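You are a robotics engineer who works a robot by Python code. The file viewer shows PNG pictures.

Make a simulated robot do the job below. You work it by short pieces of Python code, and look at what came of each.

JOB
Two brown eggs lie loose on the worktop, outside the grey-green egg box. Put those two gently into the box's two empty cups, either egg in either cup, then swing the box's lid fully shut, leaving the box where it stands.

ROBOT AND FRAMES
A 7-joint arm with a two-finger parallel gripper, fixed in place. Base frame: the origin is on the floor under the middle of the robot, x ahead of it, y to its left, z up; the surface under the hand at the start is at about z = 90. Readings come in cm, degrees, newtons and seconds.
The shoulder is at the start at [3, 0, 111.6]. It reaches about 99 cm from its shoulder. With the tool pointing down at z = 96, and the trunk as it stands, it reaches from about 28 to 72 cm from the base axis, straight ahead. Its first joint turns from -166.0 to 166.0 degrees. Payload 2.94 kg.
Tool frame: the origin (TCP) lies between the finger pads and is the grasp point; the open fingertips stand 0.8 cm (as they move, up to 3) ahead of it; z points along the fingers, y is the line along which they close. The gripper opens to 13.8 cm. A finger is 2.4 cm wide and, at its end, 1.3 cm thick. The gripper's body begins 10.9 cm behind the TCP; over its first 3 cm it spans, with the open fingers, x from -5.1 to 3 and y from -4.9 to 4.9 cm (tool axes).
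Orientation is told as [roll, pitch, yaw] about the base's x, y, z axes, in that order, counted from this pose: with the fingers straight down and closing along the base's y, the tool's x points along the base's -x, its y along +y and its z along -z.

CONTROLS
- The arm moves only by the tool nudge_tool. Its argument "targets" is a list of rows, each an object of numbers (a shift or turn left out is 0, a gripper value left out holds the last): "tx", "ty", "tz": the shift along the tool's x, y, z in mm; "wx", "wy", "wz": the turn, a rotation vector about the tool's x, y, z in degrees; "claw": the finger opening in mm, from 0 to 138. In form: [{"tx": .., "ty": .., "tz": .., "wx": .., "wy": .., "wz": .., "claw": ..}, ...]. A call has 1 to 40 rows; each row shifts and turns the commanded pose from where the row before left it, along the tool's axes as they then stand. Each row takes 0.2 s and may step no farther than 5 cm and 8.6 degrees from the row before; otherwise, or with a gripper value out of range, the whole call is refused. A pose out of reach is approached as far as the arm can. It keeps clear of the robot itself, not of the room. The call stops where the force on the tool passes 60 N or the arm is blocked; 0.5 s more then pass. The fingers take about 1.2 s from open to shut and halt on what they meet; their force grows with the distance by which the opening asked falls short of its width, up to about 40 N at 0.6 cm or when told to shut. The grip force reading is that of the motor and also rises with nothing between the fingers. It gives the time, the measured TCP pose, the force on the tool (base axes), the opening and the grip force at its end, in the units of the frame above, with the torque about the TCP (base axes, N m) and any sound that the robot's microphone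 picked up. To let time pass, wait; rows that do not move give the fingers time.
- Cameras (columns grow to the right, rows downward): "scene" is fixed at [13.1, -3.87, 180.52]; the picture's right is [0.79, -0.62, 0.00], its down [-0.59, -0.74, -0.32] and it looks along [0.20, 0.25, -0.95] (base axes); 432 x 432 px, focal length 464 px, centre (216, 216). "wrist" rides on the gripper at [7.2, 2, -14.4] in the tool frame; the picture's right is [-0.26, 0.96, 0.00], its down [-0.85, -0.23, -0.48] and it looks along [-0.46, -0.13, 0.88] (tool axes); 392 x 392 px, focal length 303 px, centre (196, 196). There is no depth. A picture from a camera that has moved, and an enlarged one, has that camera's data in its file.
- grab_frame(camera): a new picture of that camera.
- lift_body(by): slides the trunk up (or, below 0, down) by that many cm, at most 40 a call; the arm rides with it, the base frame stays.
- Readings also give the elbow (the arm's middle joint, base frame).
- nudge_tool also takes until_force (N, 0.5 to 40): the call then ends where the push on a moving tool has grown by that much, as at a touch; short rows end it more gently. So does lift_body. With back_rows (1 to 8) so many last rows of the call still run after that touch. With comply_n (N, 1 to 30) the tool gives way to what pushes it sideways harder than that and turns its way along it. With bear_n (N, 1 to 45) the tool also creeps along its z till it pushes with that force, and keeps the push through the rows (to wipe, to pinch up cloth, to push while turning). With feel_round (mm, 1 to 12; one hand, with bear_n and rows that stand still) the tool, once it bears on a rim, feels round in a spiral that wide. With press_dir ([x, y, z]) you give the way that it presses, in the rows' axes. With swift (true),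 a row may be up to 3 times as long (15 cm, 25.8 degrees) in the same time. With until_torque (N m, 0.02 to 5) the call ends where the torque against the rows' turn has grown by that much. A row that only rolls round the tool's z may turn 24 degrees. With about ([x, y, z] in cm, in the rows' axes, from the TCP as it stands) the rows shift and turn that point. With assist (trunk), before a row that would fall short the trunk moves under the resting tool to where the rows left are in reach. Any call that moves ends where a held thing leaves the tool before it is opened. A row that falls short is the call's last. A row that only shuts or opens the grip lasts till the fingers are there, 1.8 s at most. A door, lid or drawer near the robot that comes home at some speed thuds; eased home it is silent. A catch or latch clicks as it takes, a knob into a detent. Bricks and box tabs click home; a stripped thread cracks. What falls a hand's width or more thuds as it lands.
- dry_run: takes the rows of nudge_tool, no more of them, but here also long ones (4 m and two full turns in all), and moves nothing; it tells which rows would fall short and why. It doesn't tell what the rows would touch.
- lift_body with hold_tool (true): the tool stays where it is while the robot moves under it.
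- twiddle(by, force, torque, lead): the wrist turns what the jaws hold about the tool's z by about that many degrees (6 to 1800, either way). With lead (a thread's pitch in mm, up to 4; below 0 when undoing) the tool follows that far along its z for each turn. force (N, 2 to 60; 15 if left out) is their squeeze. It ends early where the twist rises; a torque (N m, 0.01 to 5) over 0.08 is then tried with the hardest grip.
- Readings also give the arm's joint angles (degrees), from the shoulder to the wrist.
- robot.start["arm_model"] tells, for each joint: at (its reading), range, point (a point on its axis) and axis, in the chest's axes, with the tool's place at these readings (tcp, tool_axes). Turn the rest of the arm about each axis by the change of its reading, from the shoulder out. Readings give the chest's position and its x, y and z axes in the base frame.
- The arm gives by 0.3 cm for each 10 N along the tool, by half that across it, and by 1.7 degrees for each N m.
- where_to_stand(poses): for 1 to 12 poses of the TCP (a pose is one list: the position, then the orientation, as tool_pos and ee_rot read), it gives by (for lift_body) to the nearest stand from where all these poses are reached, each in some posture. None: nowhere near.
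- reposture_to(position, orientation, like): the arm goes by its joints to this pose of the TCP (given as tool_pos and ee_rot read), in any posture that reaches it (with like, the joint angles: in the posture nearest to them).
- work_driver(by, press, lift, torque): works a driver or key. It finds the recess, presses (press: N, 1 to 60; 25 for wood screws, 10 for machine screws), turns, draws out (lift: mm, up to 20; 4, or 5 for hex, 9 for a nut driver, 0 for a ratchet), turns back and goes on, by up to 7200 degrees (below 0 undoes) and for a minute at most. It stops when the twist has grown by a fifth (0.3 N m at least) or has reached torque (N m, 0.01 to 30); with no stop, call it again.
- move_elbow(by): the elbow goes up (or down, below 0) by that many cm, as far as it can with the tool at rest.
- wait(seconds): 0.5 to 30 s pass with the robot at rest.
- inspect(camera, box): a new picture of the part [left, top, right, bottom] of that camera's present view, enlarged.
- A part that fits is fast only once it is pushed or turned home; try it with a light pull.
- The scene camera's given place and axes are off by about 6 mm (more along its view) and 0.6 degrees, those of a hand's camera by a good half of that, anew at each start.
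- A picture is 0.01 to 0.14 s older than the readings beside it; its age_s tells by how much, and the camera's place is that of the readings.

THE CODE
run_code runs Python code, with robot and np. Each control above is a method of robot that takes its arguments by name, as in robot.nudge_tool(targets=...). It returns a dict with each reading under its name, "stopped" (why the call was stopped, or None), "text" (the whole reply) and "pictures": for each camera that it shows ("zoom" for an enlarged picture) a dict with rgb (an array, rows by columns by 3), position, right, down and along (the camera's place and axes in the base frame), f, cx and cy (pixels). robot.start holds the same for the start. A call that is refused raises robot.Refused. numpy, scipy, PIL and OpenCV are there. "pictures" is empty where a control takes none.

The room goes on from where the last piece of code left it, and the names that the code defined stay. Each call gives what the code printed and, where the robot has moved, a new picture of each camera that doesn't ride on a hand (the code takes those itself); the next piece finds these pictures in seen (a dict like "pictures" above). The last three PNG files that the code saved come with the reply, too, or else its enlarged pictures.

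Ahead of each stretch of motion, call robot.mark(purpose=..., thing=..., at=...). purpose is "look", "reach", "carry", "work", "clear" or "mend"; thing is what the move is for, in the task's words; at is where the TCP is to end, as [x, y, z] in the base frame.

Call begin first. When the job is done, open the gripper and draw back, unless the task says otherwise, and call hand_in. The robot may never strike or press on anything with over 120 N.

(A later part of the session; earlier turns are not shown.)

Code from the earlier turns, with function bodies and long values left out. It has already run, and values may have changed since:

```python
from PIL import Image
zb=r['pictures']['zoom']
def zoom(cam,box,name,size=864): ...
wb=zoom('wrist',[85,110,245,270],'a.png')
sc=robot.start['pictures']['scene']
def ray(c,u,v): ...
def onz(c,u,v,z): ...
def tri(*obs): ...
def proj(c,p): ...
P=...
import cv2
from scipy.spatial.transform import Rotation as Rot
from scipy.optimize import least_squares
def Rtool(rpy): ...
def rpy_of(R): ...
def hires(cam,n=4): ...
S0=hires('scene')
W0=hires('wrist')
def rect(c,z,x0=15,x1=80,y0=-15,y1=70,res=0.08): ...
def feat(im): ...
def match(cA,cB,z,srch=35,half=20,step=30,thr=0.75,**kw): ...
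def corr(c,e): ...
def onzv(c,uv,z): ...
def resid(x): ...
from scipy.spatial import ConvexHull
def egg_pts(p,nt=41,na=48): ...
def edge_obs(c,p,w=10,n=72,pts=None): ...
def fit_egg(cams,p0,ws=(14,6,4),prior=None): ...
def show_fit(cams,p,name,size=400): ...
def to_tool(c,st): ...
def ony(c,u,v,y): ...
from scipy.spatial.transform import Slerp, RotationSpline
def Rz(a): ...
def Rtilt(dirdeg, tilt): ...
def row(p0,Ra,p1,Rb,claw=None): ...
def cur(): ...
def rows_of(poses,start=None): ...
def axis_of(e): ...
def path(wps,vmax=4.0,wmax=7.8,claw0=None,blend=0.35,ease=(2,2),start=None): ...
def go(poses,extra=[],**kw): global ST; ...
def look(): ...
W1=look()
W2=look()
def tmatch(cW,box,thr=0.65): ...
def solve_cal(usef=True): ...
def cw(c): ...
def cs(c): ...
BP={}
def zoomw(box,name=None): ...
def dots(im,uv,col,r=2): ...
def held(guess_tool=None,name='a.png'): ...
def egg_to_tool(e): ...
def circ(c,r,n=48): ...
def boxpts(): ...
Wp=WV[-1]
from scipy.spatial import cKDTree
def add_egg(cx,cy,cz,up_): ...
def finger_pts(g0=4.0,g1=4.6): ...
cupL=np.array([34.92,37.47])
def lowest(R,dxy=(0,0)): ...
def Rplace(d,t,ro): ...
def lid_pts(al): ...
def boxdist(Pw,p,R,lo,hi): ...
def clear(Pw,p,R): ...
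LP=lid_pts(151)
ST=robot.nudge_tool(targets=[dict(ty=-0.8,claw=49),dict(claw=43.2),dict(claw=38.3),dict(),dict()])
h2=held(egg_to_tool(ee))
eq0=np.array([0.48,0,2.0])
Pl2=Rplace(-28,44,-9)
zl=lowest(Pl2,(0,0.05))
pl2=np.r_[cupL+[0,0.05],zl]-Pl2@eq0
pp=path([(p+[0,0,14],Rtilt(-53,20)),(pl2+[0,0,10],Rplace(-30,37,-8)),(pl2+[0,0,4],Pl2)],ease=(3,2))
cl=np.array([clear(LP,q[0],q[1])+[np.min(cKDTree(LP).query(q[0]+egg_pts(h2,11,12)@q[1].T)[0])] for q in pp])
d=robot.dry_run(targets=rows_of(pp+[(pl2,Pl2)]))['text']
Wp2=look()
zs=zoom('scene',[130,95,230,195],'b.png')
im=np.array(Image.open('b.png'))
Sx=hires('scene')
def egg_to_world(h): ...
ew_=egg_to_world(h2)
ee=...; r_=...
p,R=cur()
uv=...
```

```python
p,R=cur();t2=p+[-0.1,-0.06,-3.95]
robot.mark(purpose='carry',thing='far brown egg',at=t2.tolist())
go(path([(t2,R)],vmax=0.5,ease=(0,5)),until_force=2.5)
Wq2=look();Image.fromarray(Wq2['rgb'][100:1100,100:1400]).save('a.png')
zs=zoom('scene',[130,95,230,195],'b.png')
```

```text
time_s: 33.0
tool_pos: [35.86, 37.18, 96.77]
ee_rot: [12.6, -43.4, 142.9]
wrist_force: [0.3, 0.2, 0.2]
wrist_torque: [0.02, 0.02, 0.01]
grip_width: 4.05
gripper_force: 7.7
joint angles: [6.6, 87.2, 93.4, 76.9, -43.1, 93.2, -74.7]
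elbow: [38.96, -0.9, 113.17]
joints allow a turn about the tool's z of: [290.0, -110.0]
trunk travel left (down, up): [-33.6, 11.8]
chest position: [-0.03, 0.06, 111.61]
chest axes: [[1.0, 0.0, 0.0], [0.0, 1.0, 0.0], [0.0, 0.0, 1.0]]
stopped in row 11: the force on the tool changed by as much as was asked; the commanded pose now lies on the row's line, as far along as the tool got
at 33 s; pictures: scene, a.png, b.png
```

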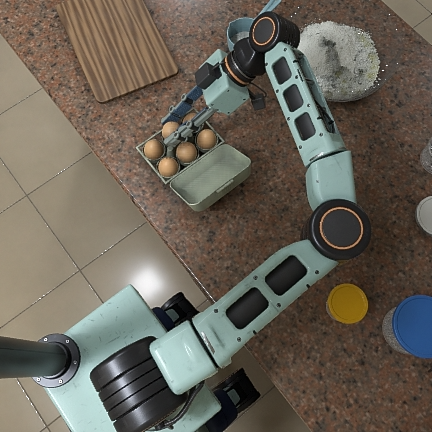

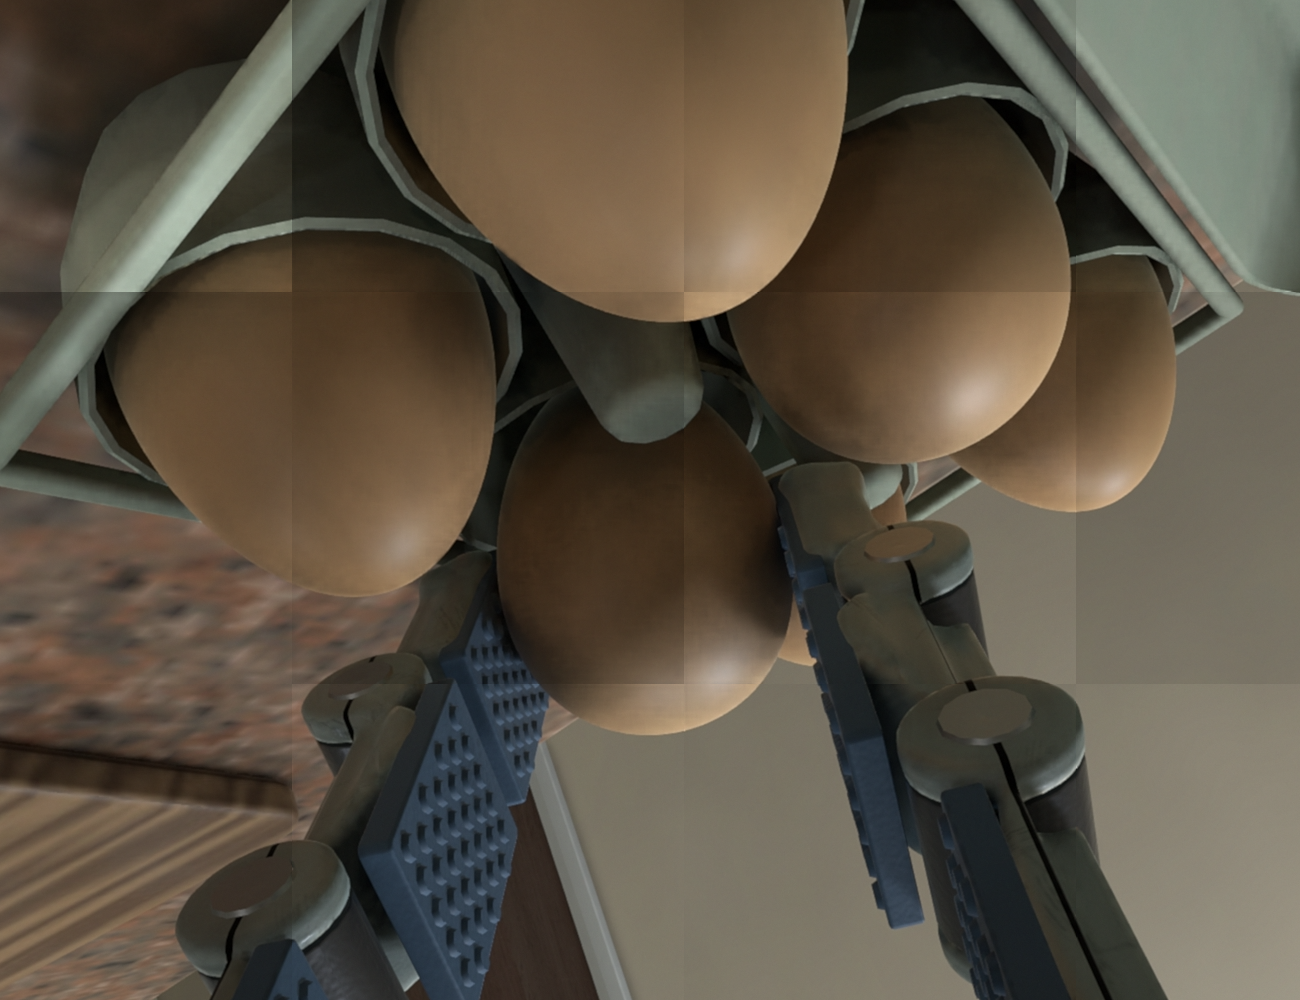

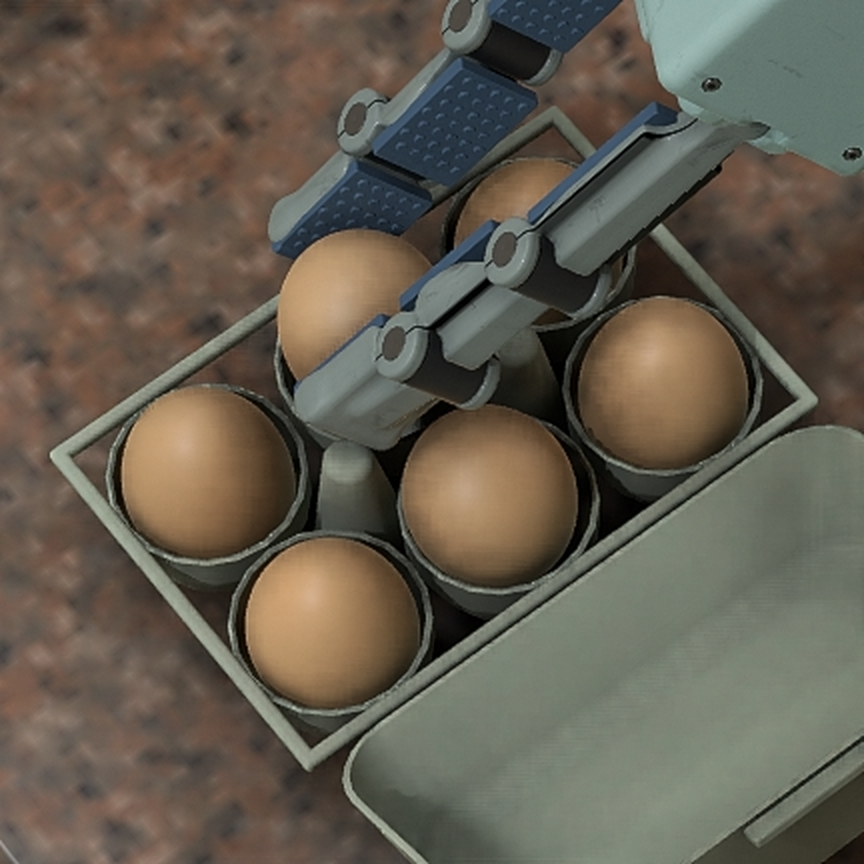

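```python
p,R=cur()
robot.mark(purpose='clear',thing='far brown egg',at=(p+[0.7,0,6]).tolist())
pp=[(p,R,42),(p+[0,0,0.1],R,46),(p+[0,0,0.25],R,46)]+path([(p+[0.7,0,6],R,50)],claw0=46,vmax=3,start=(p+[0,0,0.25],R),ease=(2,1))
go(pp)
Wr2=look();Image.fromarray(Wr2['rgb'][0:900,100:1568]).save('a.png')
zs=zoom('scene',[125,95,265,235],'b.png')
Image.fromarray(W1['rgb'][450:1300,600:1450]).save('c.png')
```

```text
time_s: 34.9
tool_pos: [36.54, 37.19, 102.85]
ee_rot: [12.6, -43.4, 143.0]
wrist_force: [0.5, 0.4, -0.8]
wrist_torque: [0.01, 0.02, -0.04]
grip_width: 4.86
gripper_force: 0.1
joint angles: [5.5, 81.8, 95.7, 73.1, -38.6, 97.4, -73.4]
elbow: [39.0, -0.14, 116.84]
joints allow a turn about the tool's z of: [290.0, -110.0]
trunk travel left (down, up): [-33.6, 11.8]
chest position: [-0.04, 0.06, 111.61]
chest axes: [[1.0, 0.0, 0.0001], [0.0, 1.0, 0.0001], [-0.0001, -0.0001, 1.0]]
at 35 s; pictures: scene, a.png, b.png, c.png
```

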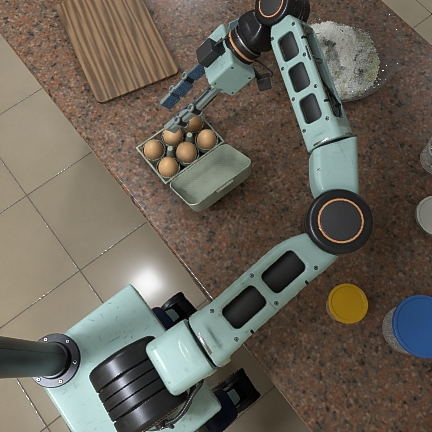

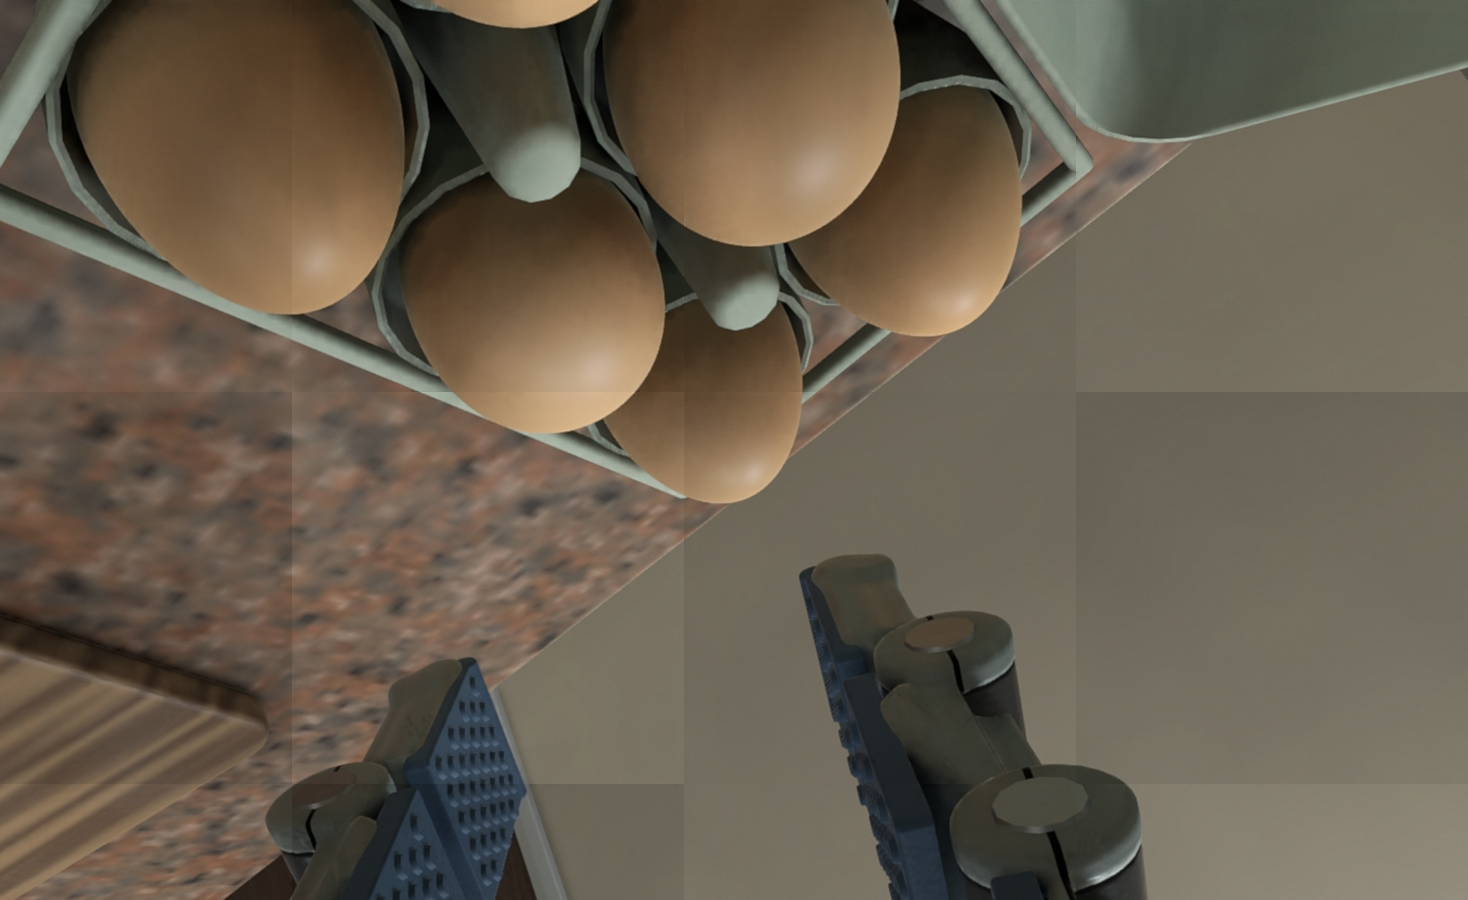

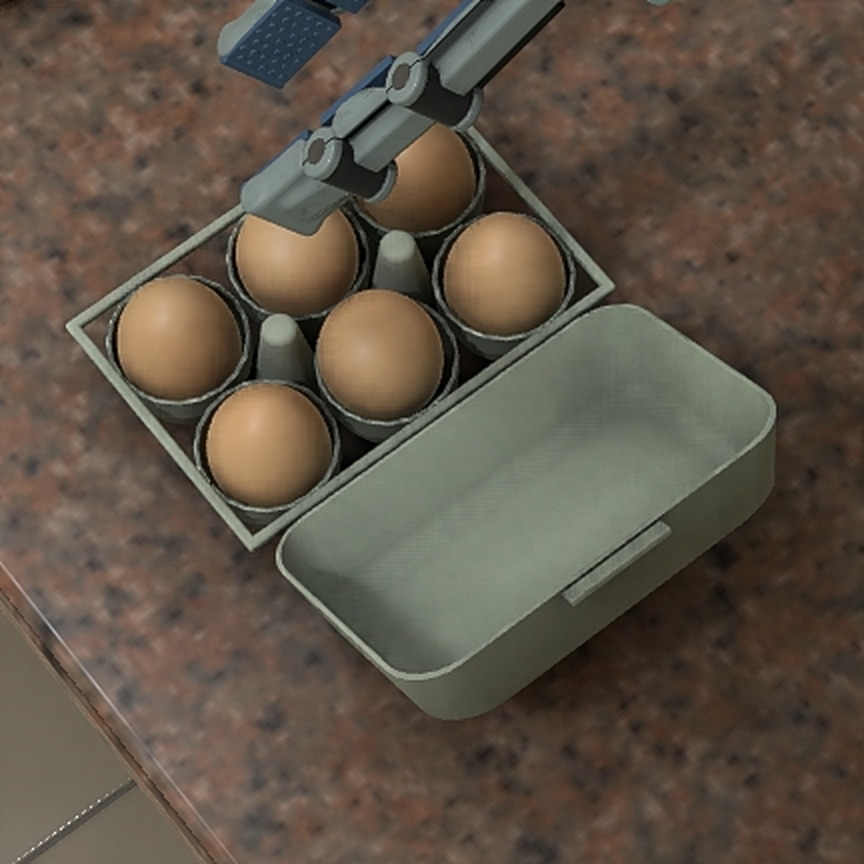

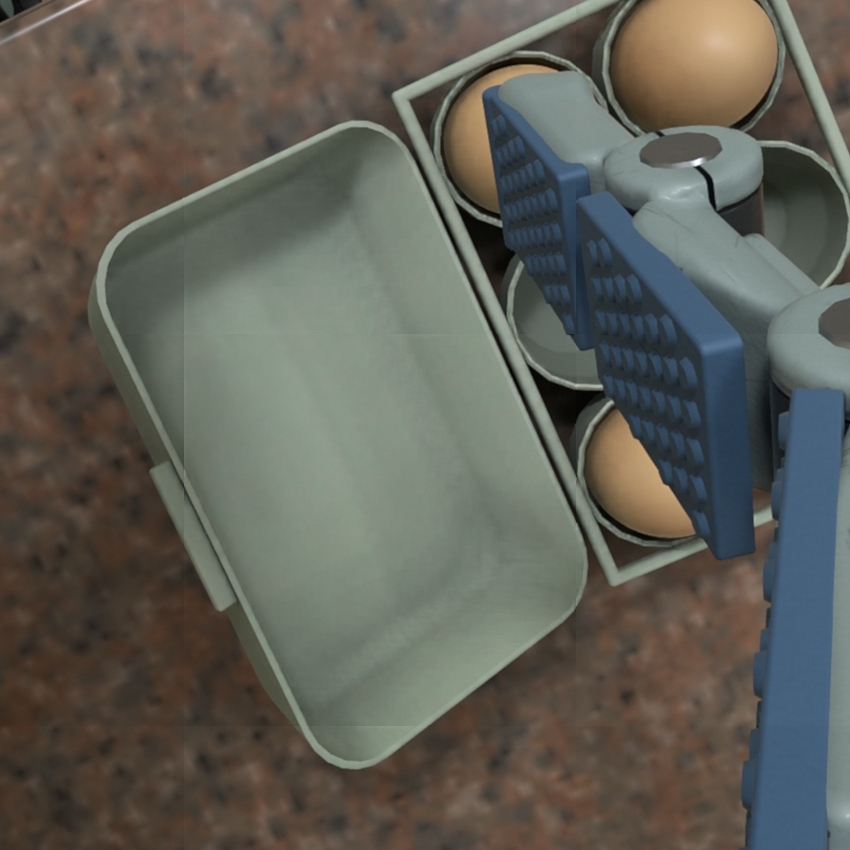

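```python
def yz_lines(obs):
    L=[]
    for c,u,v in obs:
        o,d=ray(c,u,v);L.append((o[1:],d[1:]/np.linalg.norm(d[1:])))
    return L
def meet(L):
    A=np.zeros((2,2));b=np.zeros(2)
    for o,d in L: M=np.eye(2)-np.outer(d,d);A+=M;b+=M@o
    q=np.linalg.solve(A,b);return q,[round(float(abs((q-o)[0]*d[1]-(q-o)[1]*d[0])),2) for o,d in L]
Z=cs(zb)
print('front rim',meet(yz_lines([(Z,470,645),(Z,740,452),(cw(W0),388,795),(cw(W0),475,960),(cw(W2),1200,115),(cw(W2),1250,165)])))
print('back rim',meet(yz_lines([(Z,330,484),(Z,540,340),(cw(wb),397,310),(cw(wb),470,510),(cw(Wp),350,242),(cw(Wp),540,490)])))
L=yz_lines([(Z,520,680),(Z,730,530),(cw(W2),1150,290),(cw(W2),1450,632)])
print('outer',meet(L))
for o,d in L: print([ (z,round(float(o[0]+d[0]*(z-o[1])/d[1]),2)) for z in(94,95,96,97)])
def lid_outline(al,hg,u0,u1,hw,n,rad=1.8):
    a=np.radians(al);U=np.array([0,np.cos(a),np.sin(a)]);N=np.array([0,-np.sin(a),np.cos(a)]);q=[]
    for k,(cx,cu) in enumerate([(hw-rad,u1-rad),(-hw+rad,u1-rad),(-hw+rad,u0+rad),(hw-rad,u0+rad)]):
        for t in np.linspace(0,90,7): q.append((cx+rad*np.cos(np.radians(90*k+t)),cu+rad*np.sin(np.radians(90*k+t))))
    q=np.array(q+q[:1]);return hg+np.outer(q[:,0],[1,0,0])+np.outer(q[:,1],U)+n*N
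def draw_lid(c,al,hg,dep=3.8,ins=0.5):
    im=c['rgb'].copy()
    for o,col in((lid_outline(al,hg,0.15,10.45,7.62,0.1),(255,255,0)),(lid_outline(al,hg,0.15+ins,10.45-ins,7.62-ins,dep),(255,0,0))):
        cv2.polylines(im,[np.round(proj(c,o)).astype(np.int32)],False,col,1,cv2.LINE_AA)
    return im
HG=np.array([34.95,29.55,93.35])
Image.fromarray(draw_lid(cs(S0),150,HG)[520:880,660:1020]).resize((864,864),Image.LANCZOS).save('a.png')
Image.fromarray(draw_lid(cw(W2),150,HG)[0:800,900:1568]).save('b.png')
Image.fromarray(draw_lid(cw(Wp),150,HG)[0:1000,0:800]).save('c.png')
```

```text
front rim (array([20.57, 98.68]), [0.08, 0.06, 0.1, 0.1, 0.01, 0.0])
back rim (array([29.48, 93.72]), [0.07, 0.09, 0.02, 0.05, 0.02, 0.03])
outer (array([19.68, 95.31]), [0.08, 0.07, 0.06, 0.06])
[(94, 20.13), (95, 19.85), (96, 19.56), (97, 19.28)]
[(94, 19.97), (95, 19.69), (96, 19.41), (97, 19.13)]
[(94, 20.37), (95, 19.89), (96, 19.41), (97, 18.93)]
[(94, 20.24), (95, 19.76), (96, 19.29), (97, 18.81)]
at 35 s; pictures: a.png, b.png, c.png
```

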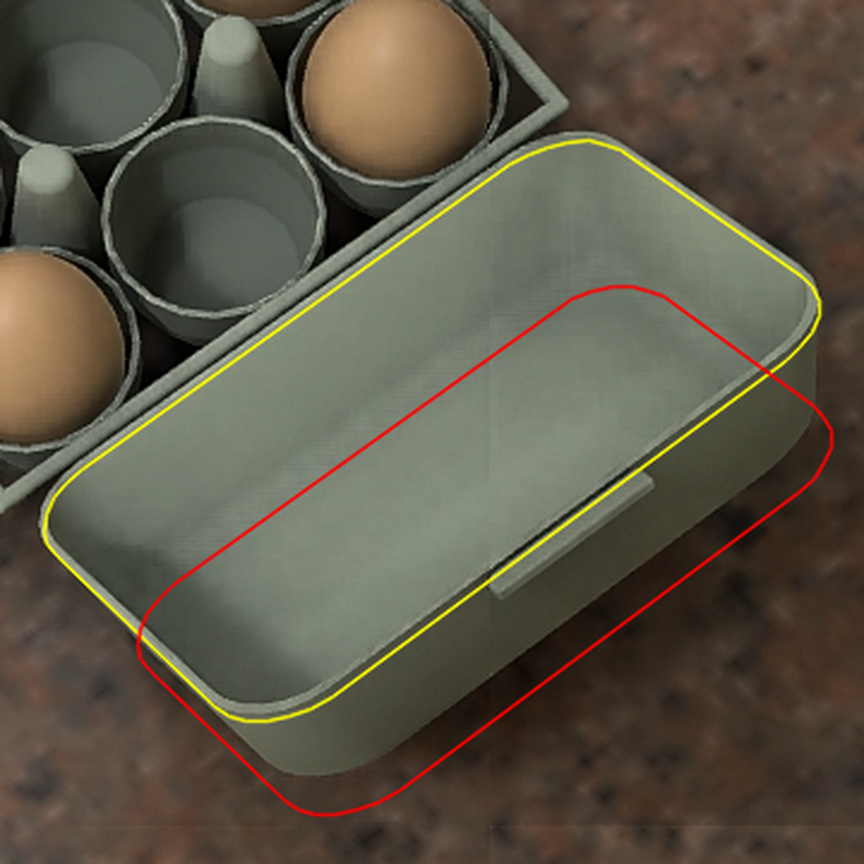

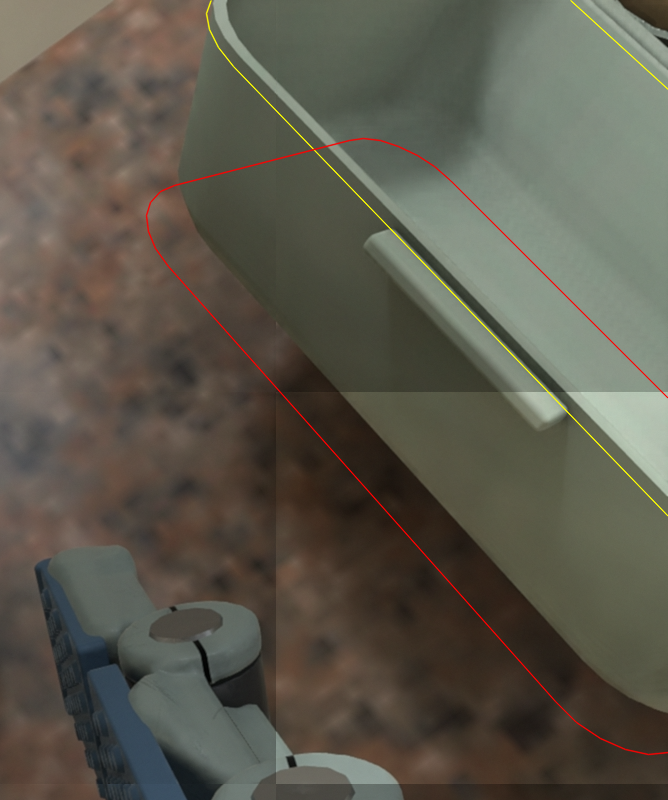

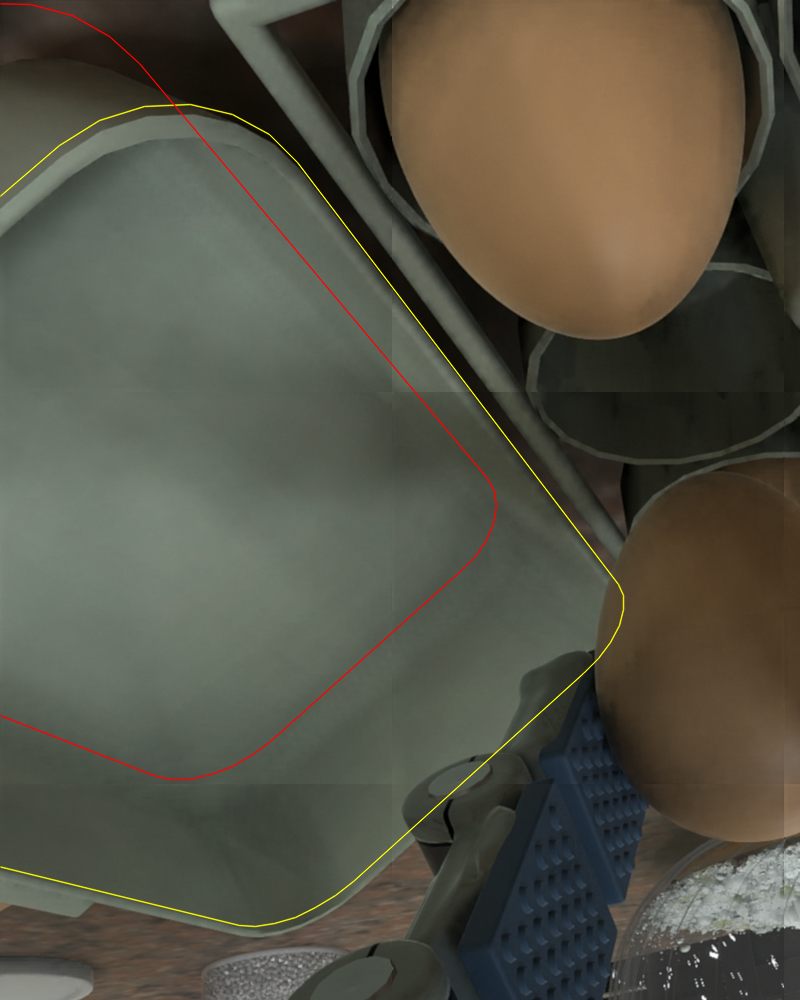

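```python
HG=np.array([34.95,29.53,93.55])
def UN(al):
    a=np.radians(al);return np.array([0,np.cos(a),np.sin(a)]),np.array([0,-np.sin(a),np.cos(a)])
def lid_pts(al):
    u,n=UN(al);L=[]
    for nn in np.linspace(0,3.6,10):
        i=nn*0.25;X,U=np.meshgrid(np.linspace(-7.65+i,7.65-i,40),np.linspace(0.1+i,10.45-i,28));L.append(np.c_[X.ravel(),U.ravel(),np.full(X.size,nn)])
    X,U=np.meshgrid(np.linspace(-2,2,12),[10.7,11.05]);L.append(np.c_[X.ravel(),U.ravel(),np.full(X.size,0.4)])
    L=np.vstack(L);return HG+np.outer(L[:,0],[1,0,0])+np.outer(L[:,1],u)+np.outer(L[:,2],n)
GAP=5.8
def beta(al): return float(np.interp(al,[0,25,150],[-30,-30,52]))
def lid_pose(al,uc=7.4,nc=3.6,d=0):
    b=beta(al);R=Rot.from_euler('x',b,degrees=True).as_matrix()@Rtilt(d,0);u,n=UN(al)
    c=np.array([0,np.cos(np.radians(b)),np.sin(np.radians(b))])
    return HG+uc*u+nc*n+c*GAP/2-2.6*R[:,2],R
def fclear(Pw,p,R,g=GAP):
    o=[]
    for s_ in(1,-1):
        bs=[([-1.2,g/2,-0.3],[1.2,g/2+1.4,2.65]),([-1.5,g/2,-11],[1.5,g/2+2.8,-0.3])]
        o.append(min(boxdist(Pw,p,R*[1,s_,1],*b) for b in bs))
    return o+clear(Pw,p,R)[1:]
LP=lid_pts(150)
s0,Rs0=lid_pose(150,nc=4.6);preL=s0-5.0*Rs0[:,2];print(s0,preL,rpy_of(Rs0))
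p,R=cur();Rm=Slerp([0,1],Rot.from_matrix(np.array([R,Rs0])))(0.8).as_matrix()
ppa=path([(np.array([35.2,19,108.5]),Rm,56),(preL+[0,-1,0.3],Rs0,58),(s0,Rs0,58)],claw0=50,blend=0.45,ease=(1,3));print(len(ppa))
for q in ppa: print(q[0],np.array(fclear(LP,q[0],q[1])))
arc=[lid_pose(a) for a in np.linspace(145,0,20)]
print(robot.dry_run(targets=rows_of(ppa+arc))['text'])
```

```text
[34.95 20.56 97.15] [ 34.95  16.62 100.23] [-52.   0. 180.]
13
[ 36.45  35.95 103.23] [ 7.79 11.36 12.3   9.1 ]
[ 36.27  33.53 103.99] [ 6.82 10.42 11.6   9.1 ]
[ 36.1   31.16 104.72] [ 5.94 10.02 11.6   9.9 ]
[ 35.92  28.82 105.45] [ 5.13  9.91 12.2  11.1 ]
[ 35.75  26.48 106.17] [ 4.4  9.8 13.2 12.7]
[ 35.58  24.15 106.73] [ 3.65  9.56 14.5  14.5 ]
[ 35.41  21.82 107.01] [ 3.43  9.08 15.7  16.1 ]
[ 35.24  19.53 106.73] [ 3.44  8.23 16.7  17.6 ]
[ 35.09  17.45 104.85] [ 3.15  6.32 16.6  17.7 ]
[ 34.98  16.55 101.11] [ 3.12  2.89 14.9  16.  ]
[34.95 18.15 98.8 ] [ 1.06  1.37 12.2  13.4 ]
[34.95 19.75 97.7 ] [ 0.75  1.22 10.3  11.4 ]
[34.95 20.56 97.15] [ 0.69  1.14  9.3  10.4 ]
every row is in reach
at 35 s; pictures: scene
```

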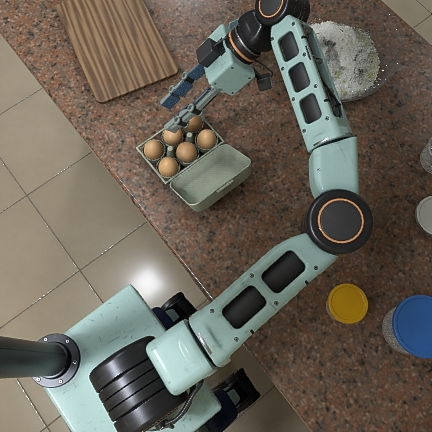

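```python
am=robot.start['arm_model']
def fk(q):
    Rr=np.eye(3);t=np.array([0.05,0,111.61]);ps=[];ax=[]
    for i in range(7):
        a=np.array(am['axis'][i]);pt=np.array(am['point'][i]);ps.append(Rr@pt+t);ax.append(Rr@a)
        Q=Rot.from_rotvec(a/np.linalg.norm(a)*np.radians(q[i]-am['at'][i])).as_matrix();t=t+Rr@(pt-Q@pt);Rr=Rr@Q
    return Rr@am['tcp']+t,Rr@np.array(am['tool_axes']).T,np.array(ps),np.array(ax)
def follow(q,poses,every=2):
    q=np.array(q,float)
    for k,w in enumerate(poses):
        for it in range(12):
            p_,R_,ps,ax=fk(q);J=np.vstack([np.cross(ax,p_-ps).T/100,ax.T])
            e=np.r_[(w[0]-p_)/100,Rot.from_matrix(w[1]@R_.T).as_rotvec()];q+=np.degrees(np.linalg.pinv(J)@e)*0.5
        if k%every==0: print(k,q.round(0),'elbow',ps[3].round(0),'wrist',ps[5].round(0))
    return q
follow(ST['joint angles'],ppa+arc);
```

```text
0 [  9.  81.  97.  78. -40.  95. -74.] elbow [ 39.  -2. 117.] wrist [ 54.  29. 123.]
2 [ 23.  81. 103.  95. -45.  87. -79.] elbow [ 37. -11. 118.] wrist [ 49.  21. 126.]
4 [ 36.  83. 110. 109. -50.  81. -85.] elbow [ 34. -18. 117.] wrist [ 45.  13. 128.]
6 [ 49.  89. 117. 121. -54.  77. -93.] elbow [ 29. -25. 114.] wrist [ 40.   5. 128.]
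8 [  62.  101.  118.  131.  -61.   74. -105.] elbow [ 23. -30. 106.] wrist [ 37.  -2. 123.]
10 [  68.  112.  108.  137.  -72.   70. -113.] elbow [ 19. -30.  99.] wrist [ 35.  -3. 116.]
12 [  65.  113.  105.  138.  -77.   67. -111.] elbow [ 20. -29.  99.] wrist [ 35.  -1. 114.]
14 [  56.  102.  111.  136.  -75.   70. -101.] elbow [ 25. -28. 105.] wrist [ 35.   3. 119.]
16 [ 47.  91. 114. 132. -72.  75. -93.] elbow [ 30. -24. 113.] wrist [ 35.   8. 124.]
18 [ 38.  81. 114. 125. -69.  80. -88.] elbow [ 33. -19. 119.] wrist [ 35.  15. 128.]
20 [ 28.  73. 111. 117. -66.  86. -85.] elbow [ 35. -13. 123.] wrist [ 35.  21. 130.]
22 [ 16.  67. 105. 108. -64.  92. -84.] elbow [ 36.  -6. 126.] wrist [ 35.  29. 132.]
24 [  4.  64.  97.  97. -63.  99. -84.] elbow [ 35.   1. 128.] wrist [ 35.  36. 131.]
26 [ -8.  64.  89.  86. -63. 107. -85.] elbow [ 35.   8. 127.] wrist [ 35.  43. 129.]
28 [-20.  67.  81.  74. -65. 115. -88.] elbow [ 33.  15. 125.] wrist [ 35.  50. 126.]
30 [-26.  70.  78.  67. -66. 118. -90.] elbow [ 32.  18. 123.] wrist [ 35.  53. 123.]
32 [-28.  72.  77.  64. -68. 117. -90.] elbow [ 32.  19. 122.] wrist [ 35.  54. 122.]
at 35 s; pictures: none, as the robot has not moved
```

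```python
def ik(p,R,ez,q0):
    def f(q):
        p_,R_,ps,_=fk(q);return np.r_[p_-p,np.degrees(Rot.from_matrix(R@R_.T).as_rotvec()),(ps[3][2]-ez)*0.3]
    return least_squares(f,q0).x
q0=np.array(ST['joint angles']);tgt=np.array([34.95,14.8,102.5])
for ez in(122,130,136):
    q1=ik(tgt,Rs0,ez,np.array([62,80,100,131,-61,74,-110.]));print('ez',ez,q1)
    for s_ in np.linspace(0,1,11):
        p_,R_,ps,_=fk(q0+(q1-q0)*s_);print('   ',p_.round(1),np.round(fclear(LP,p_,R_),1))
    follow(q1,[(s0,Rs0)]+arc,4)
```

```text
ez 122 [  80.15   73.95   97.57  135.09  -33.68   44.91 -143.67]
    [ 36.6  37.1 102.9] [ 8.3 12.  12.7  9.4]
    [ 38.1  34.7 103. ] [ 6.8 10.6 10.9  8.9]
    [ 39.1  32.1 103.2] [5.3 9.4 9.6 9.1]
    [ 39.8  29.6 103.3] [3.9 8.6 9.2 9.6]
    [ 40.1  27.  103.4] [ 2.2  7.8  9.7 10.6]
    [ 40.1  24.5 103.4] [ 1.1  7.  10.7 11.8]
    [ 39.6  22.2 103.3] [ 0.   6.1 12.  13.1]
    [ 38.9  20.  103.2] [ 0.6  5.3 13.4 14.5]
    [ 37.8  18.  103. ] [ 1.8  4.5 14.9 15.9]
    [ 36.5  16.2 102.8] [ 3.3  4.4 16.1 17.3]
    [ 34.9  14.8 102.5] [ 4.7  4.6 17.1 18.3]
0 [  69.   71.   86.  138.  -41.   30. -139.] elbow [ 19. -31. 123.] wrist [ 35.  -1. 114.]
4 [  59.   49.   96.  132.  -34.   38. -124.] elbow [ 20. -21. 135.] wrist [ 35.   8. 124.]
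8 [  36.   33.   89.  117.  -31.   54. -114.] elbow [ 21.  -9. 142.] wrist [ 35.  21. 130.]
12 [  -1.   37.   68.   97.  -37.   77. -102.] elbow [ 25.   3. 140.] wrist [ 35.  36. 131.]
16 [-28.  51.  54.  74. -45. 101. -98.] elbow [ 28.  16. 133.] wrist [ 35.  50. 126.]
20 [-35.  59.  51.  64. -48. 104. -98.] elbow [ 28.  21. 128.] wrist [ 35.  54. 122.]
ez 130 [  81.4    59.43   91.53  135.09  -12.58   38.97 -164.22]
    [ 36.6  37.1 102.9] [ 8.3 12.  12.7  9.4]
    [ 37.8  34.9 104. ] [ 7.6 11.5 11.6  9.3]
    [ 38.6  32.5 104.9] [ 6.9 11.2 10.8  9.8]
    [ 39.   30.1 105.5] [ 5.8 11.  10.7 10.5]
    [ 39.1  27.7 105.9] [ 4.5 10.6 10.9 11.3]
    [ 38.9  25.3 105.9] [ 3.5  9.9 11.6 12.3]
    [ 38.5  23.  105.7] [ 2.4  9.  12.6 13.5]
    [ 37.9  20.8 105.3] [ 1.5  7.8 13.8 14.7]
    [ 37.   18.7 104.5] [ 1.8  6.4 15.1 16. ]
    [ 36.1  16.7 103.6] [ 2.9  5.3 16.2 17.4]
    [ 35.   14.8 102.5] [ 4.7  4.6 17.1 18.3]
0 [  67.   60.   81.  138.  -16.   24. -163.] elbow [ 18. -28. 129.] wrist [ 35.  -1. 114.]
4 [  60.   35.   91.  132.   -9.   33. -147.] elbow [ 16. -16. 141.] wrist [ 35.   8. 124.]
8 [  32.   20.   77.  117.  -12.   49. -131.] elbow [ 16.  -4. 145.] wrist [ 35.  21. 130.]
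12 [  -6.   31.   58.   97.  -30.   74. -108.] elbow [ 23.   5. 142.] wrist [ 35.  36. 131.]
16 [ -31.   48.   47.   74.  -40.   98. -101.] elbow [ 26.  17. 134.] wrist [ 35.  50. 126.]
20 [ -38.   56.   44.   64.  -43.  102. -101.] elbow [ 26.  21. 129.] wrist [ 35.  54. 122.]
ez 136 [  81.02   46.96   85.71  135.09    8.34   38.49 -184.68]
    [ 36.6  37.1 102.9] [ 8.3 12.  12.7  9.4]
    [ 37.3  34.9 104.8] [ 8.3 12.2 12.1  9.7]
    [ 37.6  32.7 106.4] [ 8.1 12.7 11.8 10.3]
    [ 37.6  30.4 107.5] [ 7.5 13.1 11.8 10.9]
    [ 37.4  28.2 108. ] [ 6.5 13.  12.  11.5]
    [ 37.   26.1 108.2] [ 5.6 12.5 12.4 12.2]
    [ 36.6  24.  107.9] [ 4.7 11.5 12.9 13. ]
    [ 36.3  21.8 107.1] [ 3.3 10.1 13.8 14.1]
    [ 35.9  19.7 105.9] [ 2.1  8.2 14.9 15.5]
    [ 35.5  17.3 104.4] [ 2.6  6.3 16.1 17.1]
    [ 35.   14.8 102.5] [ 4.7  4.6 17.1 18.3]
0 [  65.   51.   76.  138.    7.   23. -185.] elbow [ 18. -25. 134.] wrist [ 35.  -1. 114.]
4 [  59.   24.   84.  132.   13.   33. -168.] elbow [ 14. -11. 144.] wrist [ 35.   8. 124.]
8 [  26.   14.   67.  117.   -3.   48. -139.] elbow [ 13.  -2. 146.] wrist [ 35.  21. 130.]
12 [  -9.   28.   52.   97.  -27.   72. -111.] elbow [ 21.   6. 142.] wrist [ 35.  36. 131.]
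16 [ -33.   47.   43.   74.  -38.   97. -103.] elbow [ 25.  17. 134.] wrist [ 35.  50. 126.]
20 [ -40.   55.   40.   64.  -40.  101. -102.] elbow [ 26.  22. 130.] wrist [ 35.  54. 122.]
at 35 s; pictures: none, as the robot has not moved
```

```python
tgt=np.array([34.95,15.0,106.0]);q1=ik(tgt,Rs0,131,np.array([80,65,95,133,-20,42,-155.]));print(q1)
m=np.min([fclear(LP,*fk(q0+(q1-q0)*s_)[:2]) for s_ in np.linspace(0,1,21)],0);print(m);assert m.min()>2.8
robot.mark(purpose='reach',thing="egg box's lid",at=s0.tolist())
ST=robot.reposture_to(position=tgt.tolist(),orientation=rpy_of(Rs0).tolist(),like=q1.tolist());print(ST['text'])
Wl=look();HG0=HG.copy()
Image.fromarray(draw_lid(cw(Wl),150,HG,3.5,0.9)).resize((1000,1000),Image.LANCZOS).save('a.png')
```

```text
[  83.33   58.14   97.61  133.39  -10.28   42.67 -161.24]
[ 4.48  7.97 11.8   9.4 ]
time_s: 38.1
tool_pos: [34.93, 15.07, 106.02]
ee_rot: [-52.3, 0.0, 179.8]
wrist_force: [0.3, -0.5, -0.2]
wrist_torque: [0.01, 0.01, -0.01]
grip_width: 4.86
gripper_force: 0.1
joint angles: [83.2, 60.3, 98.3, 133.4, -13.2, 43.0, -158.4]
elbow: [10.04, -30.47, 129.63]
trunk travel left (down, up): [-33.6, 11.8]
chest position: [-0.03, 0.05, 111.59]
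chest axes: [[1.0, 0.0, -0.0001], [0.0, 1.0, 0.0001], [0.0001, -0.0001, 1.0]]
at 38 s; pictures: scene, a.png
```

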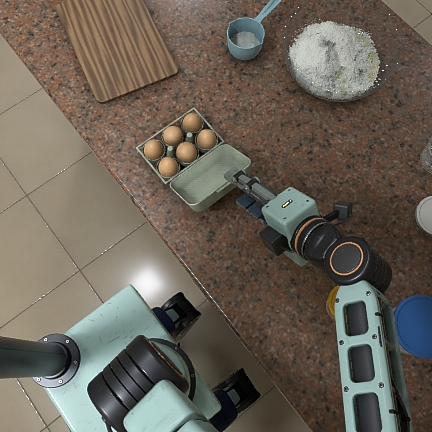

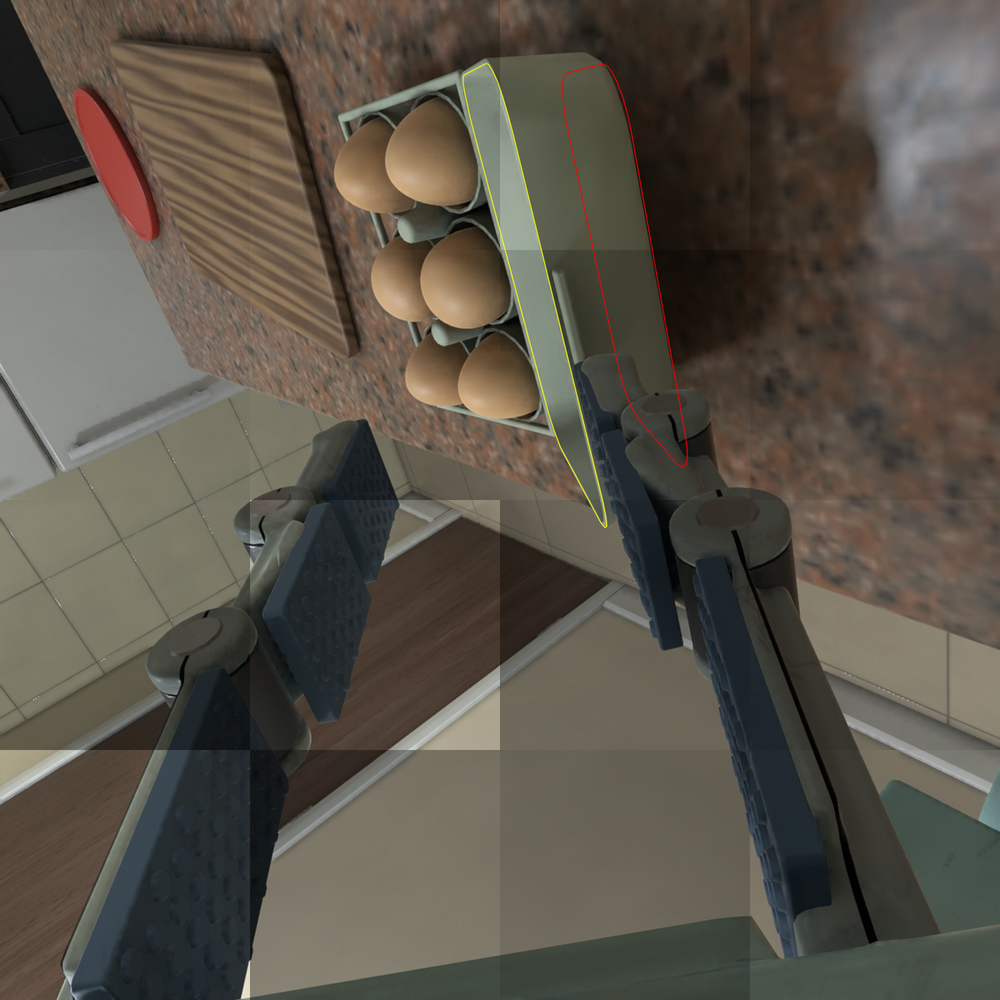

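```python
pp=path([(preL+[0,-0.6,0.3],Rs0,58),(s0,Rs0,58)],claw0=49,vmax=3,blend=0.4,ease=(1,2))
print(np.min([fclear(LP,q[0],q[1]) for q in pp],0))
robot.mark(purpose='reach',thing="egg box's lid",at=s0.tolist())
go(pp)
assert ST['stopped'] is None and np.linalg.norm(cur()[0]-s0)<0.5
arc1=[lid_pose(a) for a in np.linspace(150,55,14)]
robot.mark(purpose='work',thing="egg box's lid",at=lid_pose(0)[0].tolist())
go(arc1,until_force=5)
Wl2=look();Image.fromarray(draw_lid(cw(Wl2),55,HG,3.5,0.9)).resize((1000,1000),Image.LANCZOS).save('a.png')
zs=zoom('scene',[125,95,265,235],'b.png')
```

```text
[ 0.69  1.14  9.3  10.4 ]
time_s: 39.8
tool_pos: [34.88, 20.39, 97.15]
ee_rot: [-51.6, 0.0, 180.0]
wrist_force: [0.7, 0.0, -0.5]
wrist_torque: [0.01, -0.03, 0.05]
grip_width: 5.76
gripper_force: 0.1
joint angles: [68.4, 65.3, 84.3, 137.7, -30.5, 26.9, -148.6]
elbow: [18.23, -29.32, 126.16]
joints allow a turn about the tool's z of: [360.0, -60.0]
trunk travel left (down, up): [-33.6, 11.8]
chest position: [-0.03, 0.07, 111.6]
chest axes: [[1.0, 0.0, 0.0], [0.0, 1.0, -0.0001], [0.0, 0.0001, 1.0]]
time_s: 46.9
tool_pos: [34.97, 34.19, 103.82]
ee_rot: [10.0, 0.1, -179.8]
wrist_force: [-0.4, -0.3, -0.3]
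wrist_torque: [-0.03, 0.03, 0.01]
grip_width: 5.76
gripper_force: 0.0
joint angles: [-9.0, 36.3, 60.4, 93.1, -35.7, 80.1, -103.4]
elbow: [24.91, 6.57, 139.47]
joints allow a turn about the tool's z of: [300.0, -90.0]
trunk travel left (down, up): [-33.6, 11.8]
chest position: [-0.03, 0.09, 111.6]
chest axes: [[1.0, -0.0001, 0.0], [0.0001, 1.0, -0.0004], [0.0, 0.0004, 1.0]]
at 47 s; pictures: scene, a.png, b.png
```

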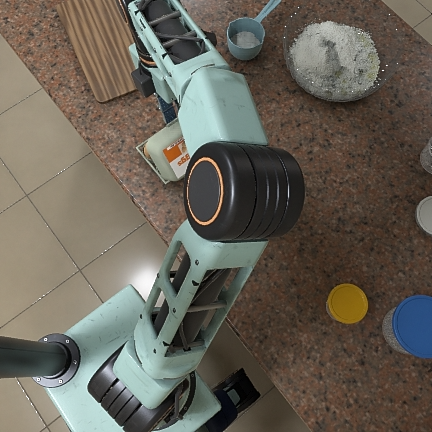

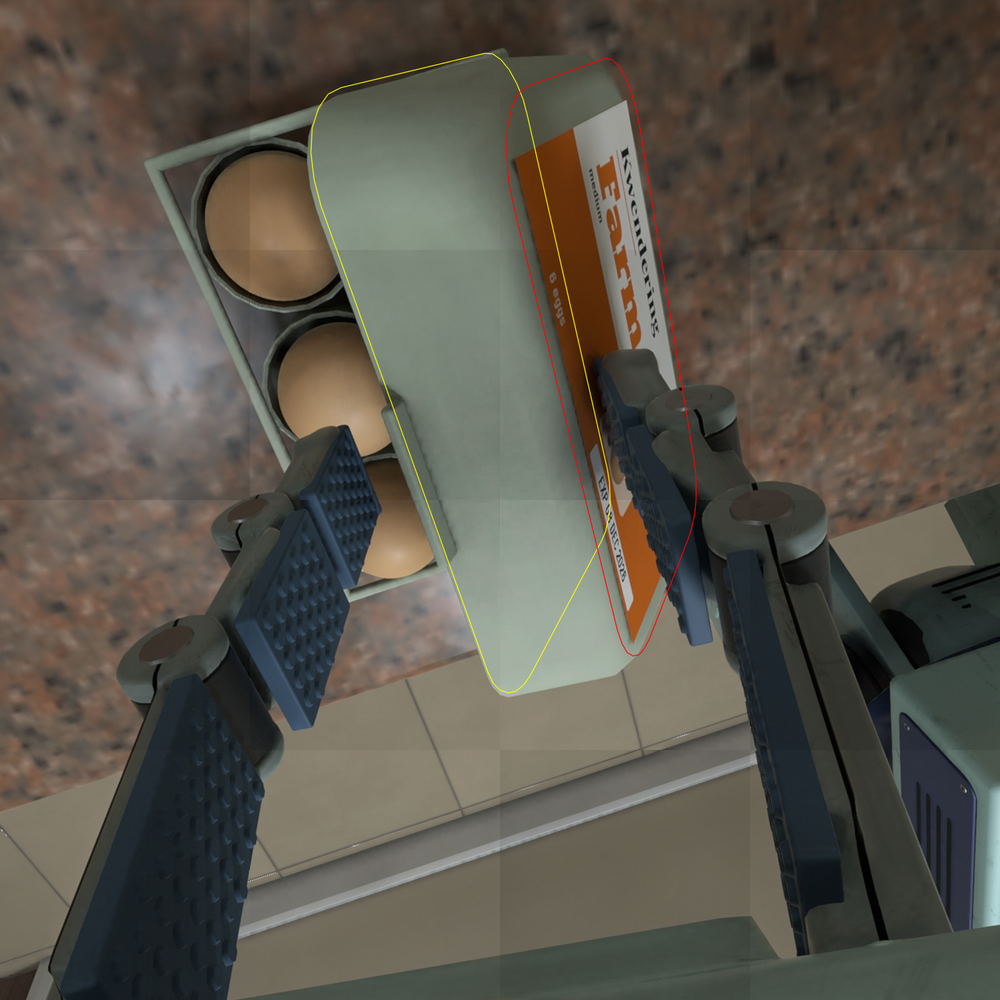

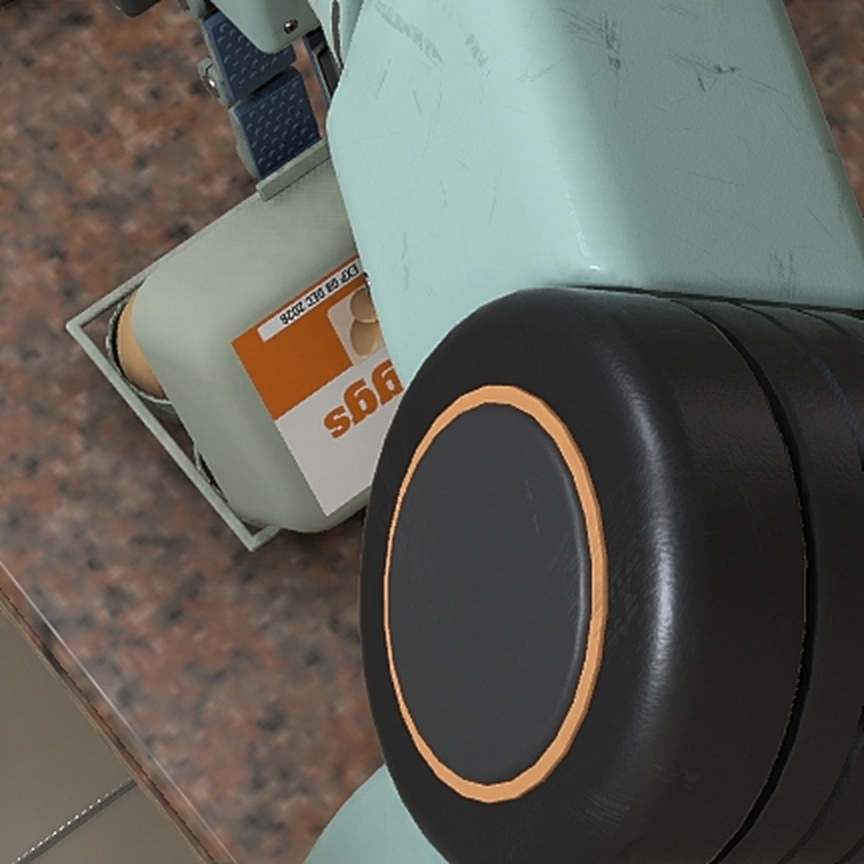

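```python
arc2=[lid_pose(a) for a in [48,41,34,27,21,16,12,9,6.5,4.5,3,2,1,0,-1,-2,-3]]
robot.mark(purpose='work',thing="egg box's lid",at=lid_pose(0)[0].tolist());print(lid_pose(0)[0])
go(arc2,until_force=5)
Wl3=look();Image.fromarray(draw_lid(cw(Wl3),0,HG,3.5,0.9)).resize((1000,1000),Image.LANCZOS).save('a.png')
zs=zoom('scene',[125,95,235,205],'b.png')
```

```text
[34.95 40.74 97.95]
time_s: 52.2
tool_pos: [34.86, 40.72, 97.96]
ee_rot: [30.5, 0.0, 179.8]
wrist_force: [0.3, 0.6, 1.1]
wrist_torque: [-0.05, 0.05, 0.02]
grip_width: 5.81
gripper_force: 0.4
joint angles: [-37.2, 57.7, 46.5, 63.6, -45.0, 103.6, -99.9]
elbow: [27.12, 21.17, 128.78]
joints allow a turn about the tool's z of: [330.0, -80.0]
trunk travel left (down, up): [-33.6, 11.8]
chest position: [-0.03, 0.06, 111.6]
chest axes: [[1.0, 0.0, 0.0], [0.0, 1.0, 0.0], [0.0, 0.0, 1.0]]
heard: click
stopped in row 16: the force on the tool changed by as much as was asked; the commanded pose now lies on the row's line, as far along as the tool got
at 52 s; pictures: scene, a.png, b.png
```

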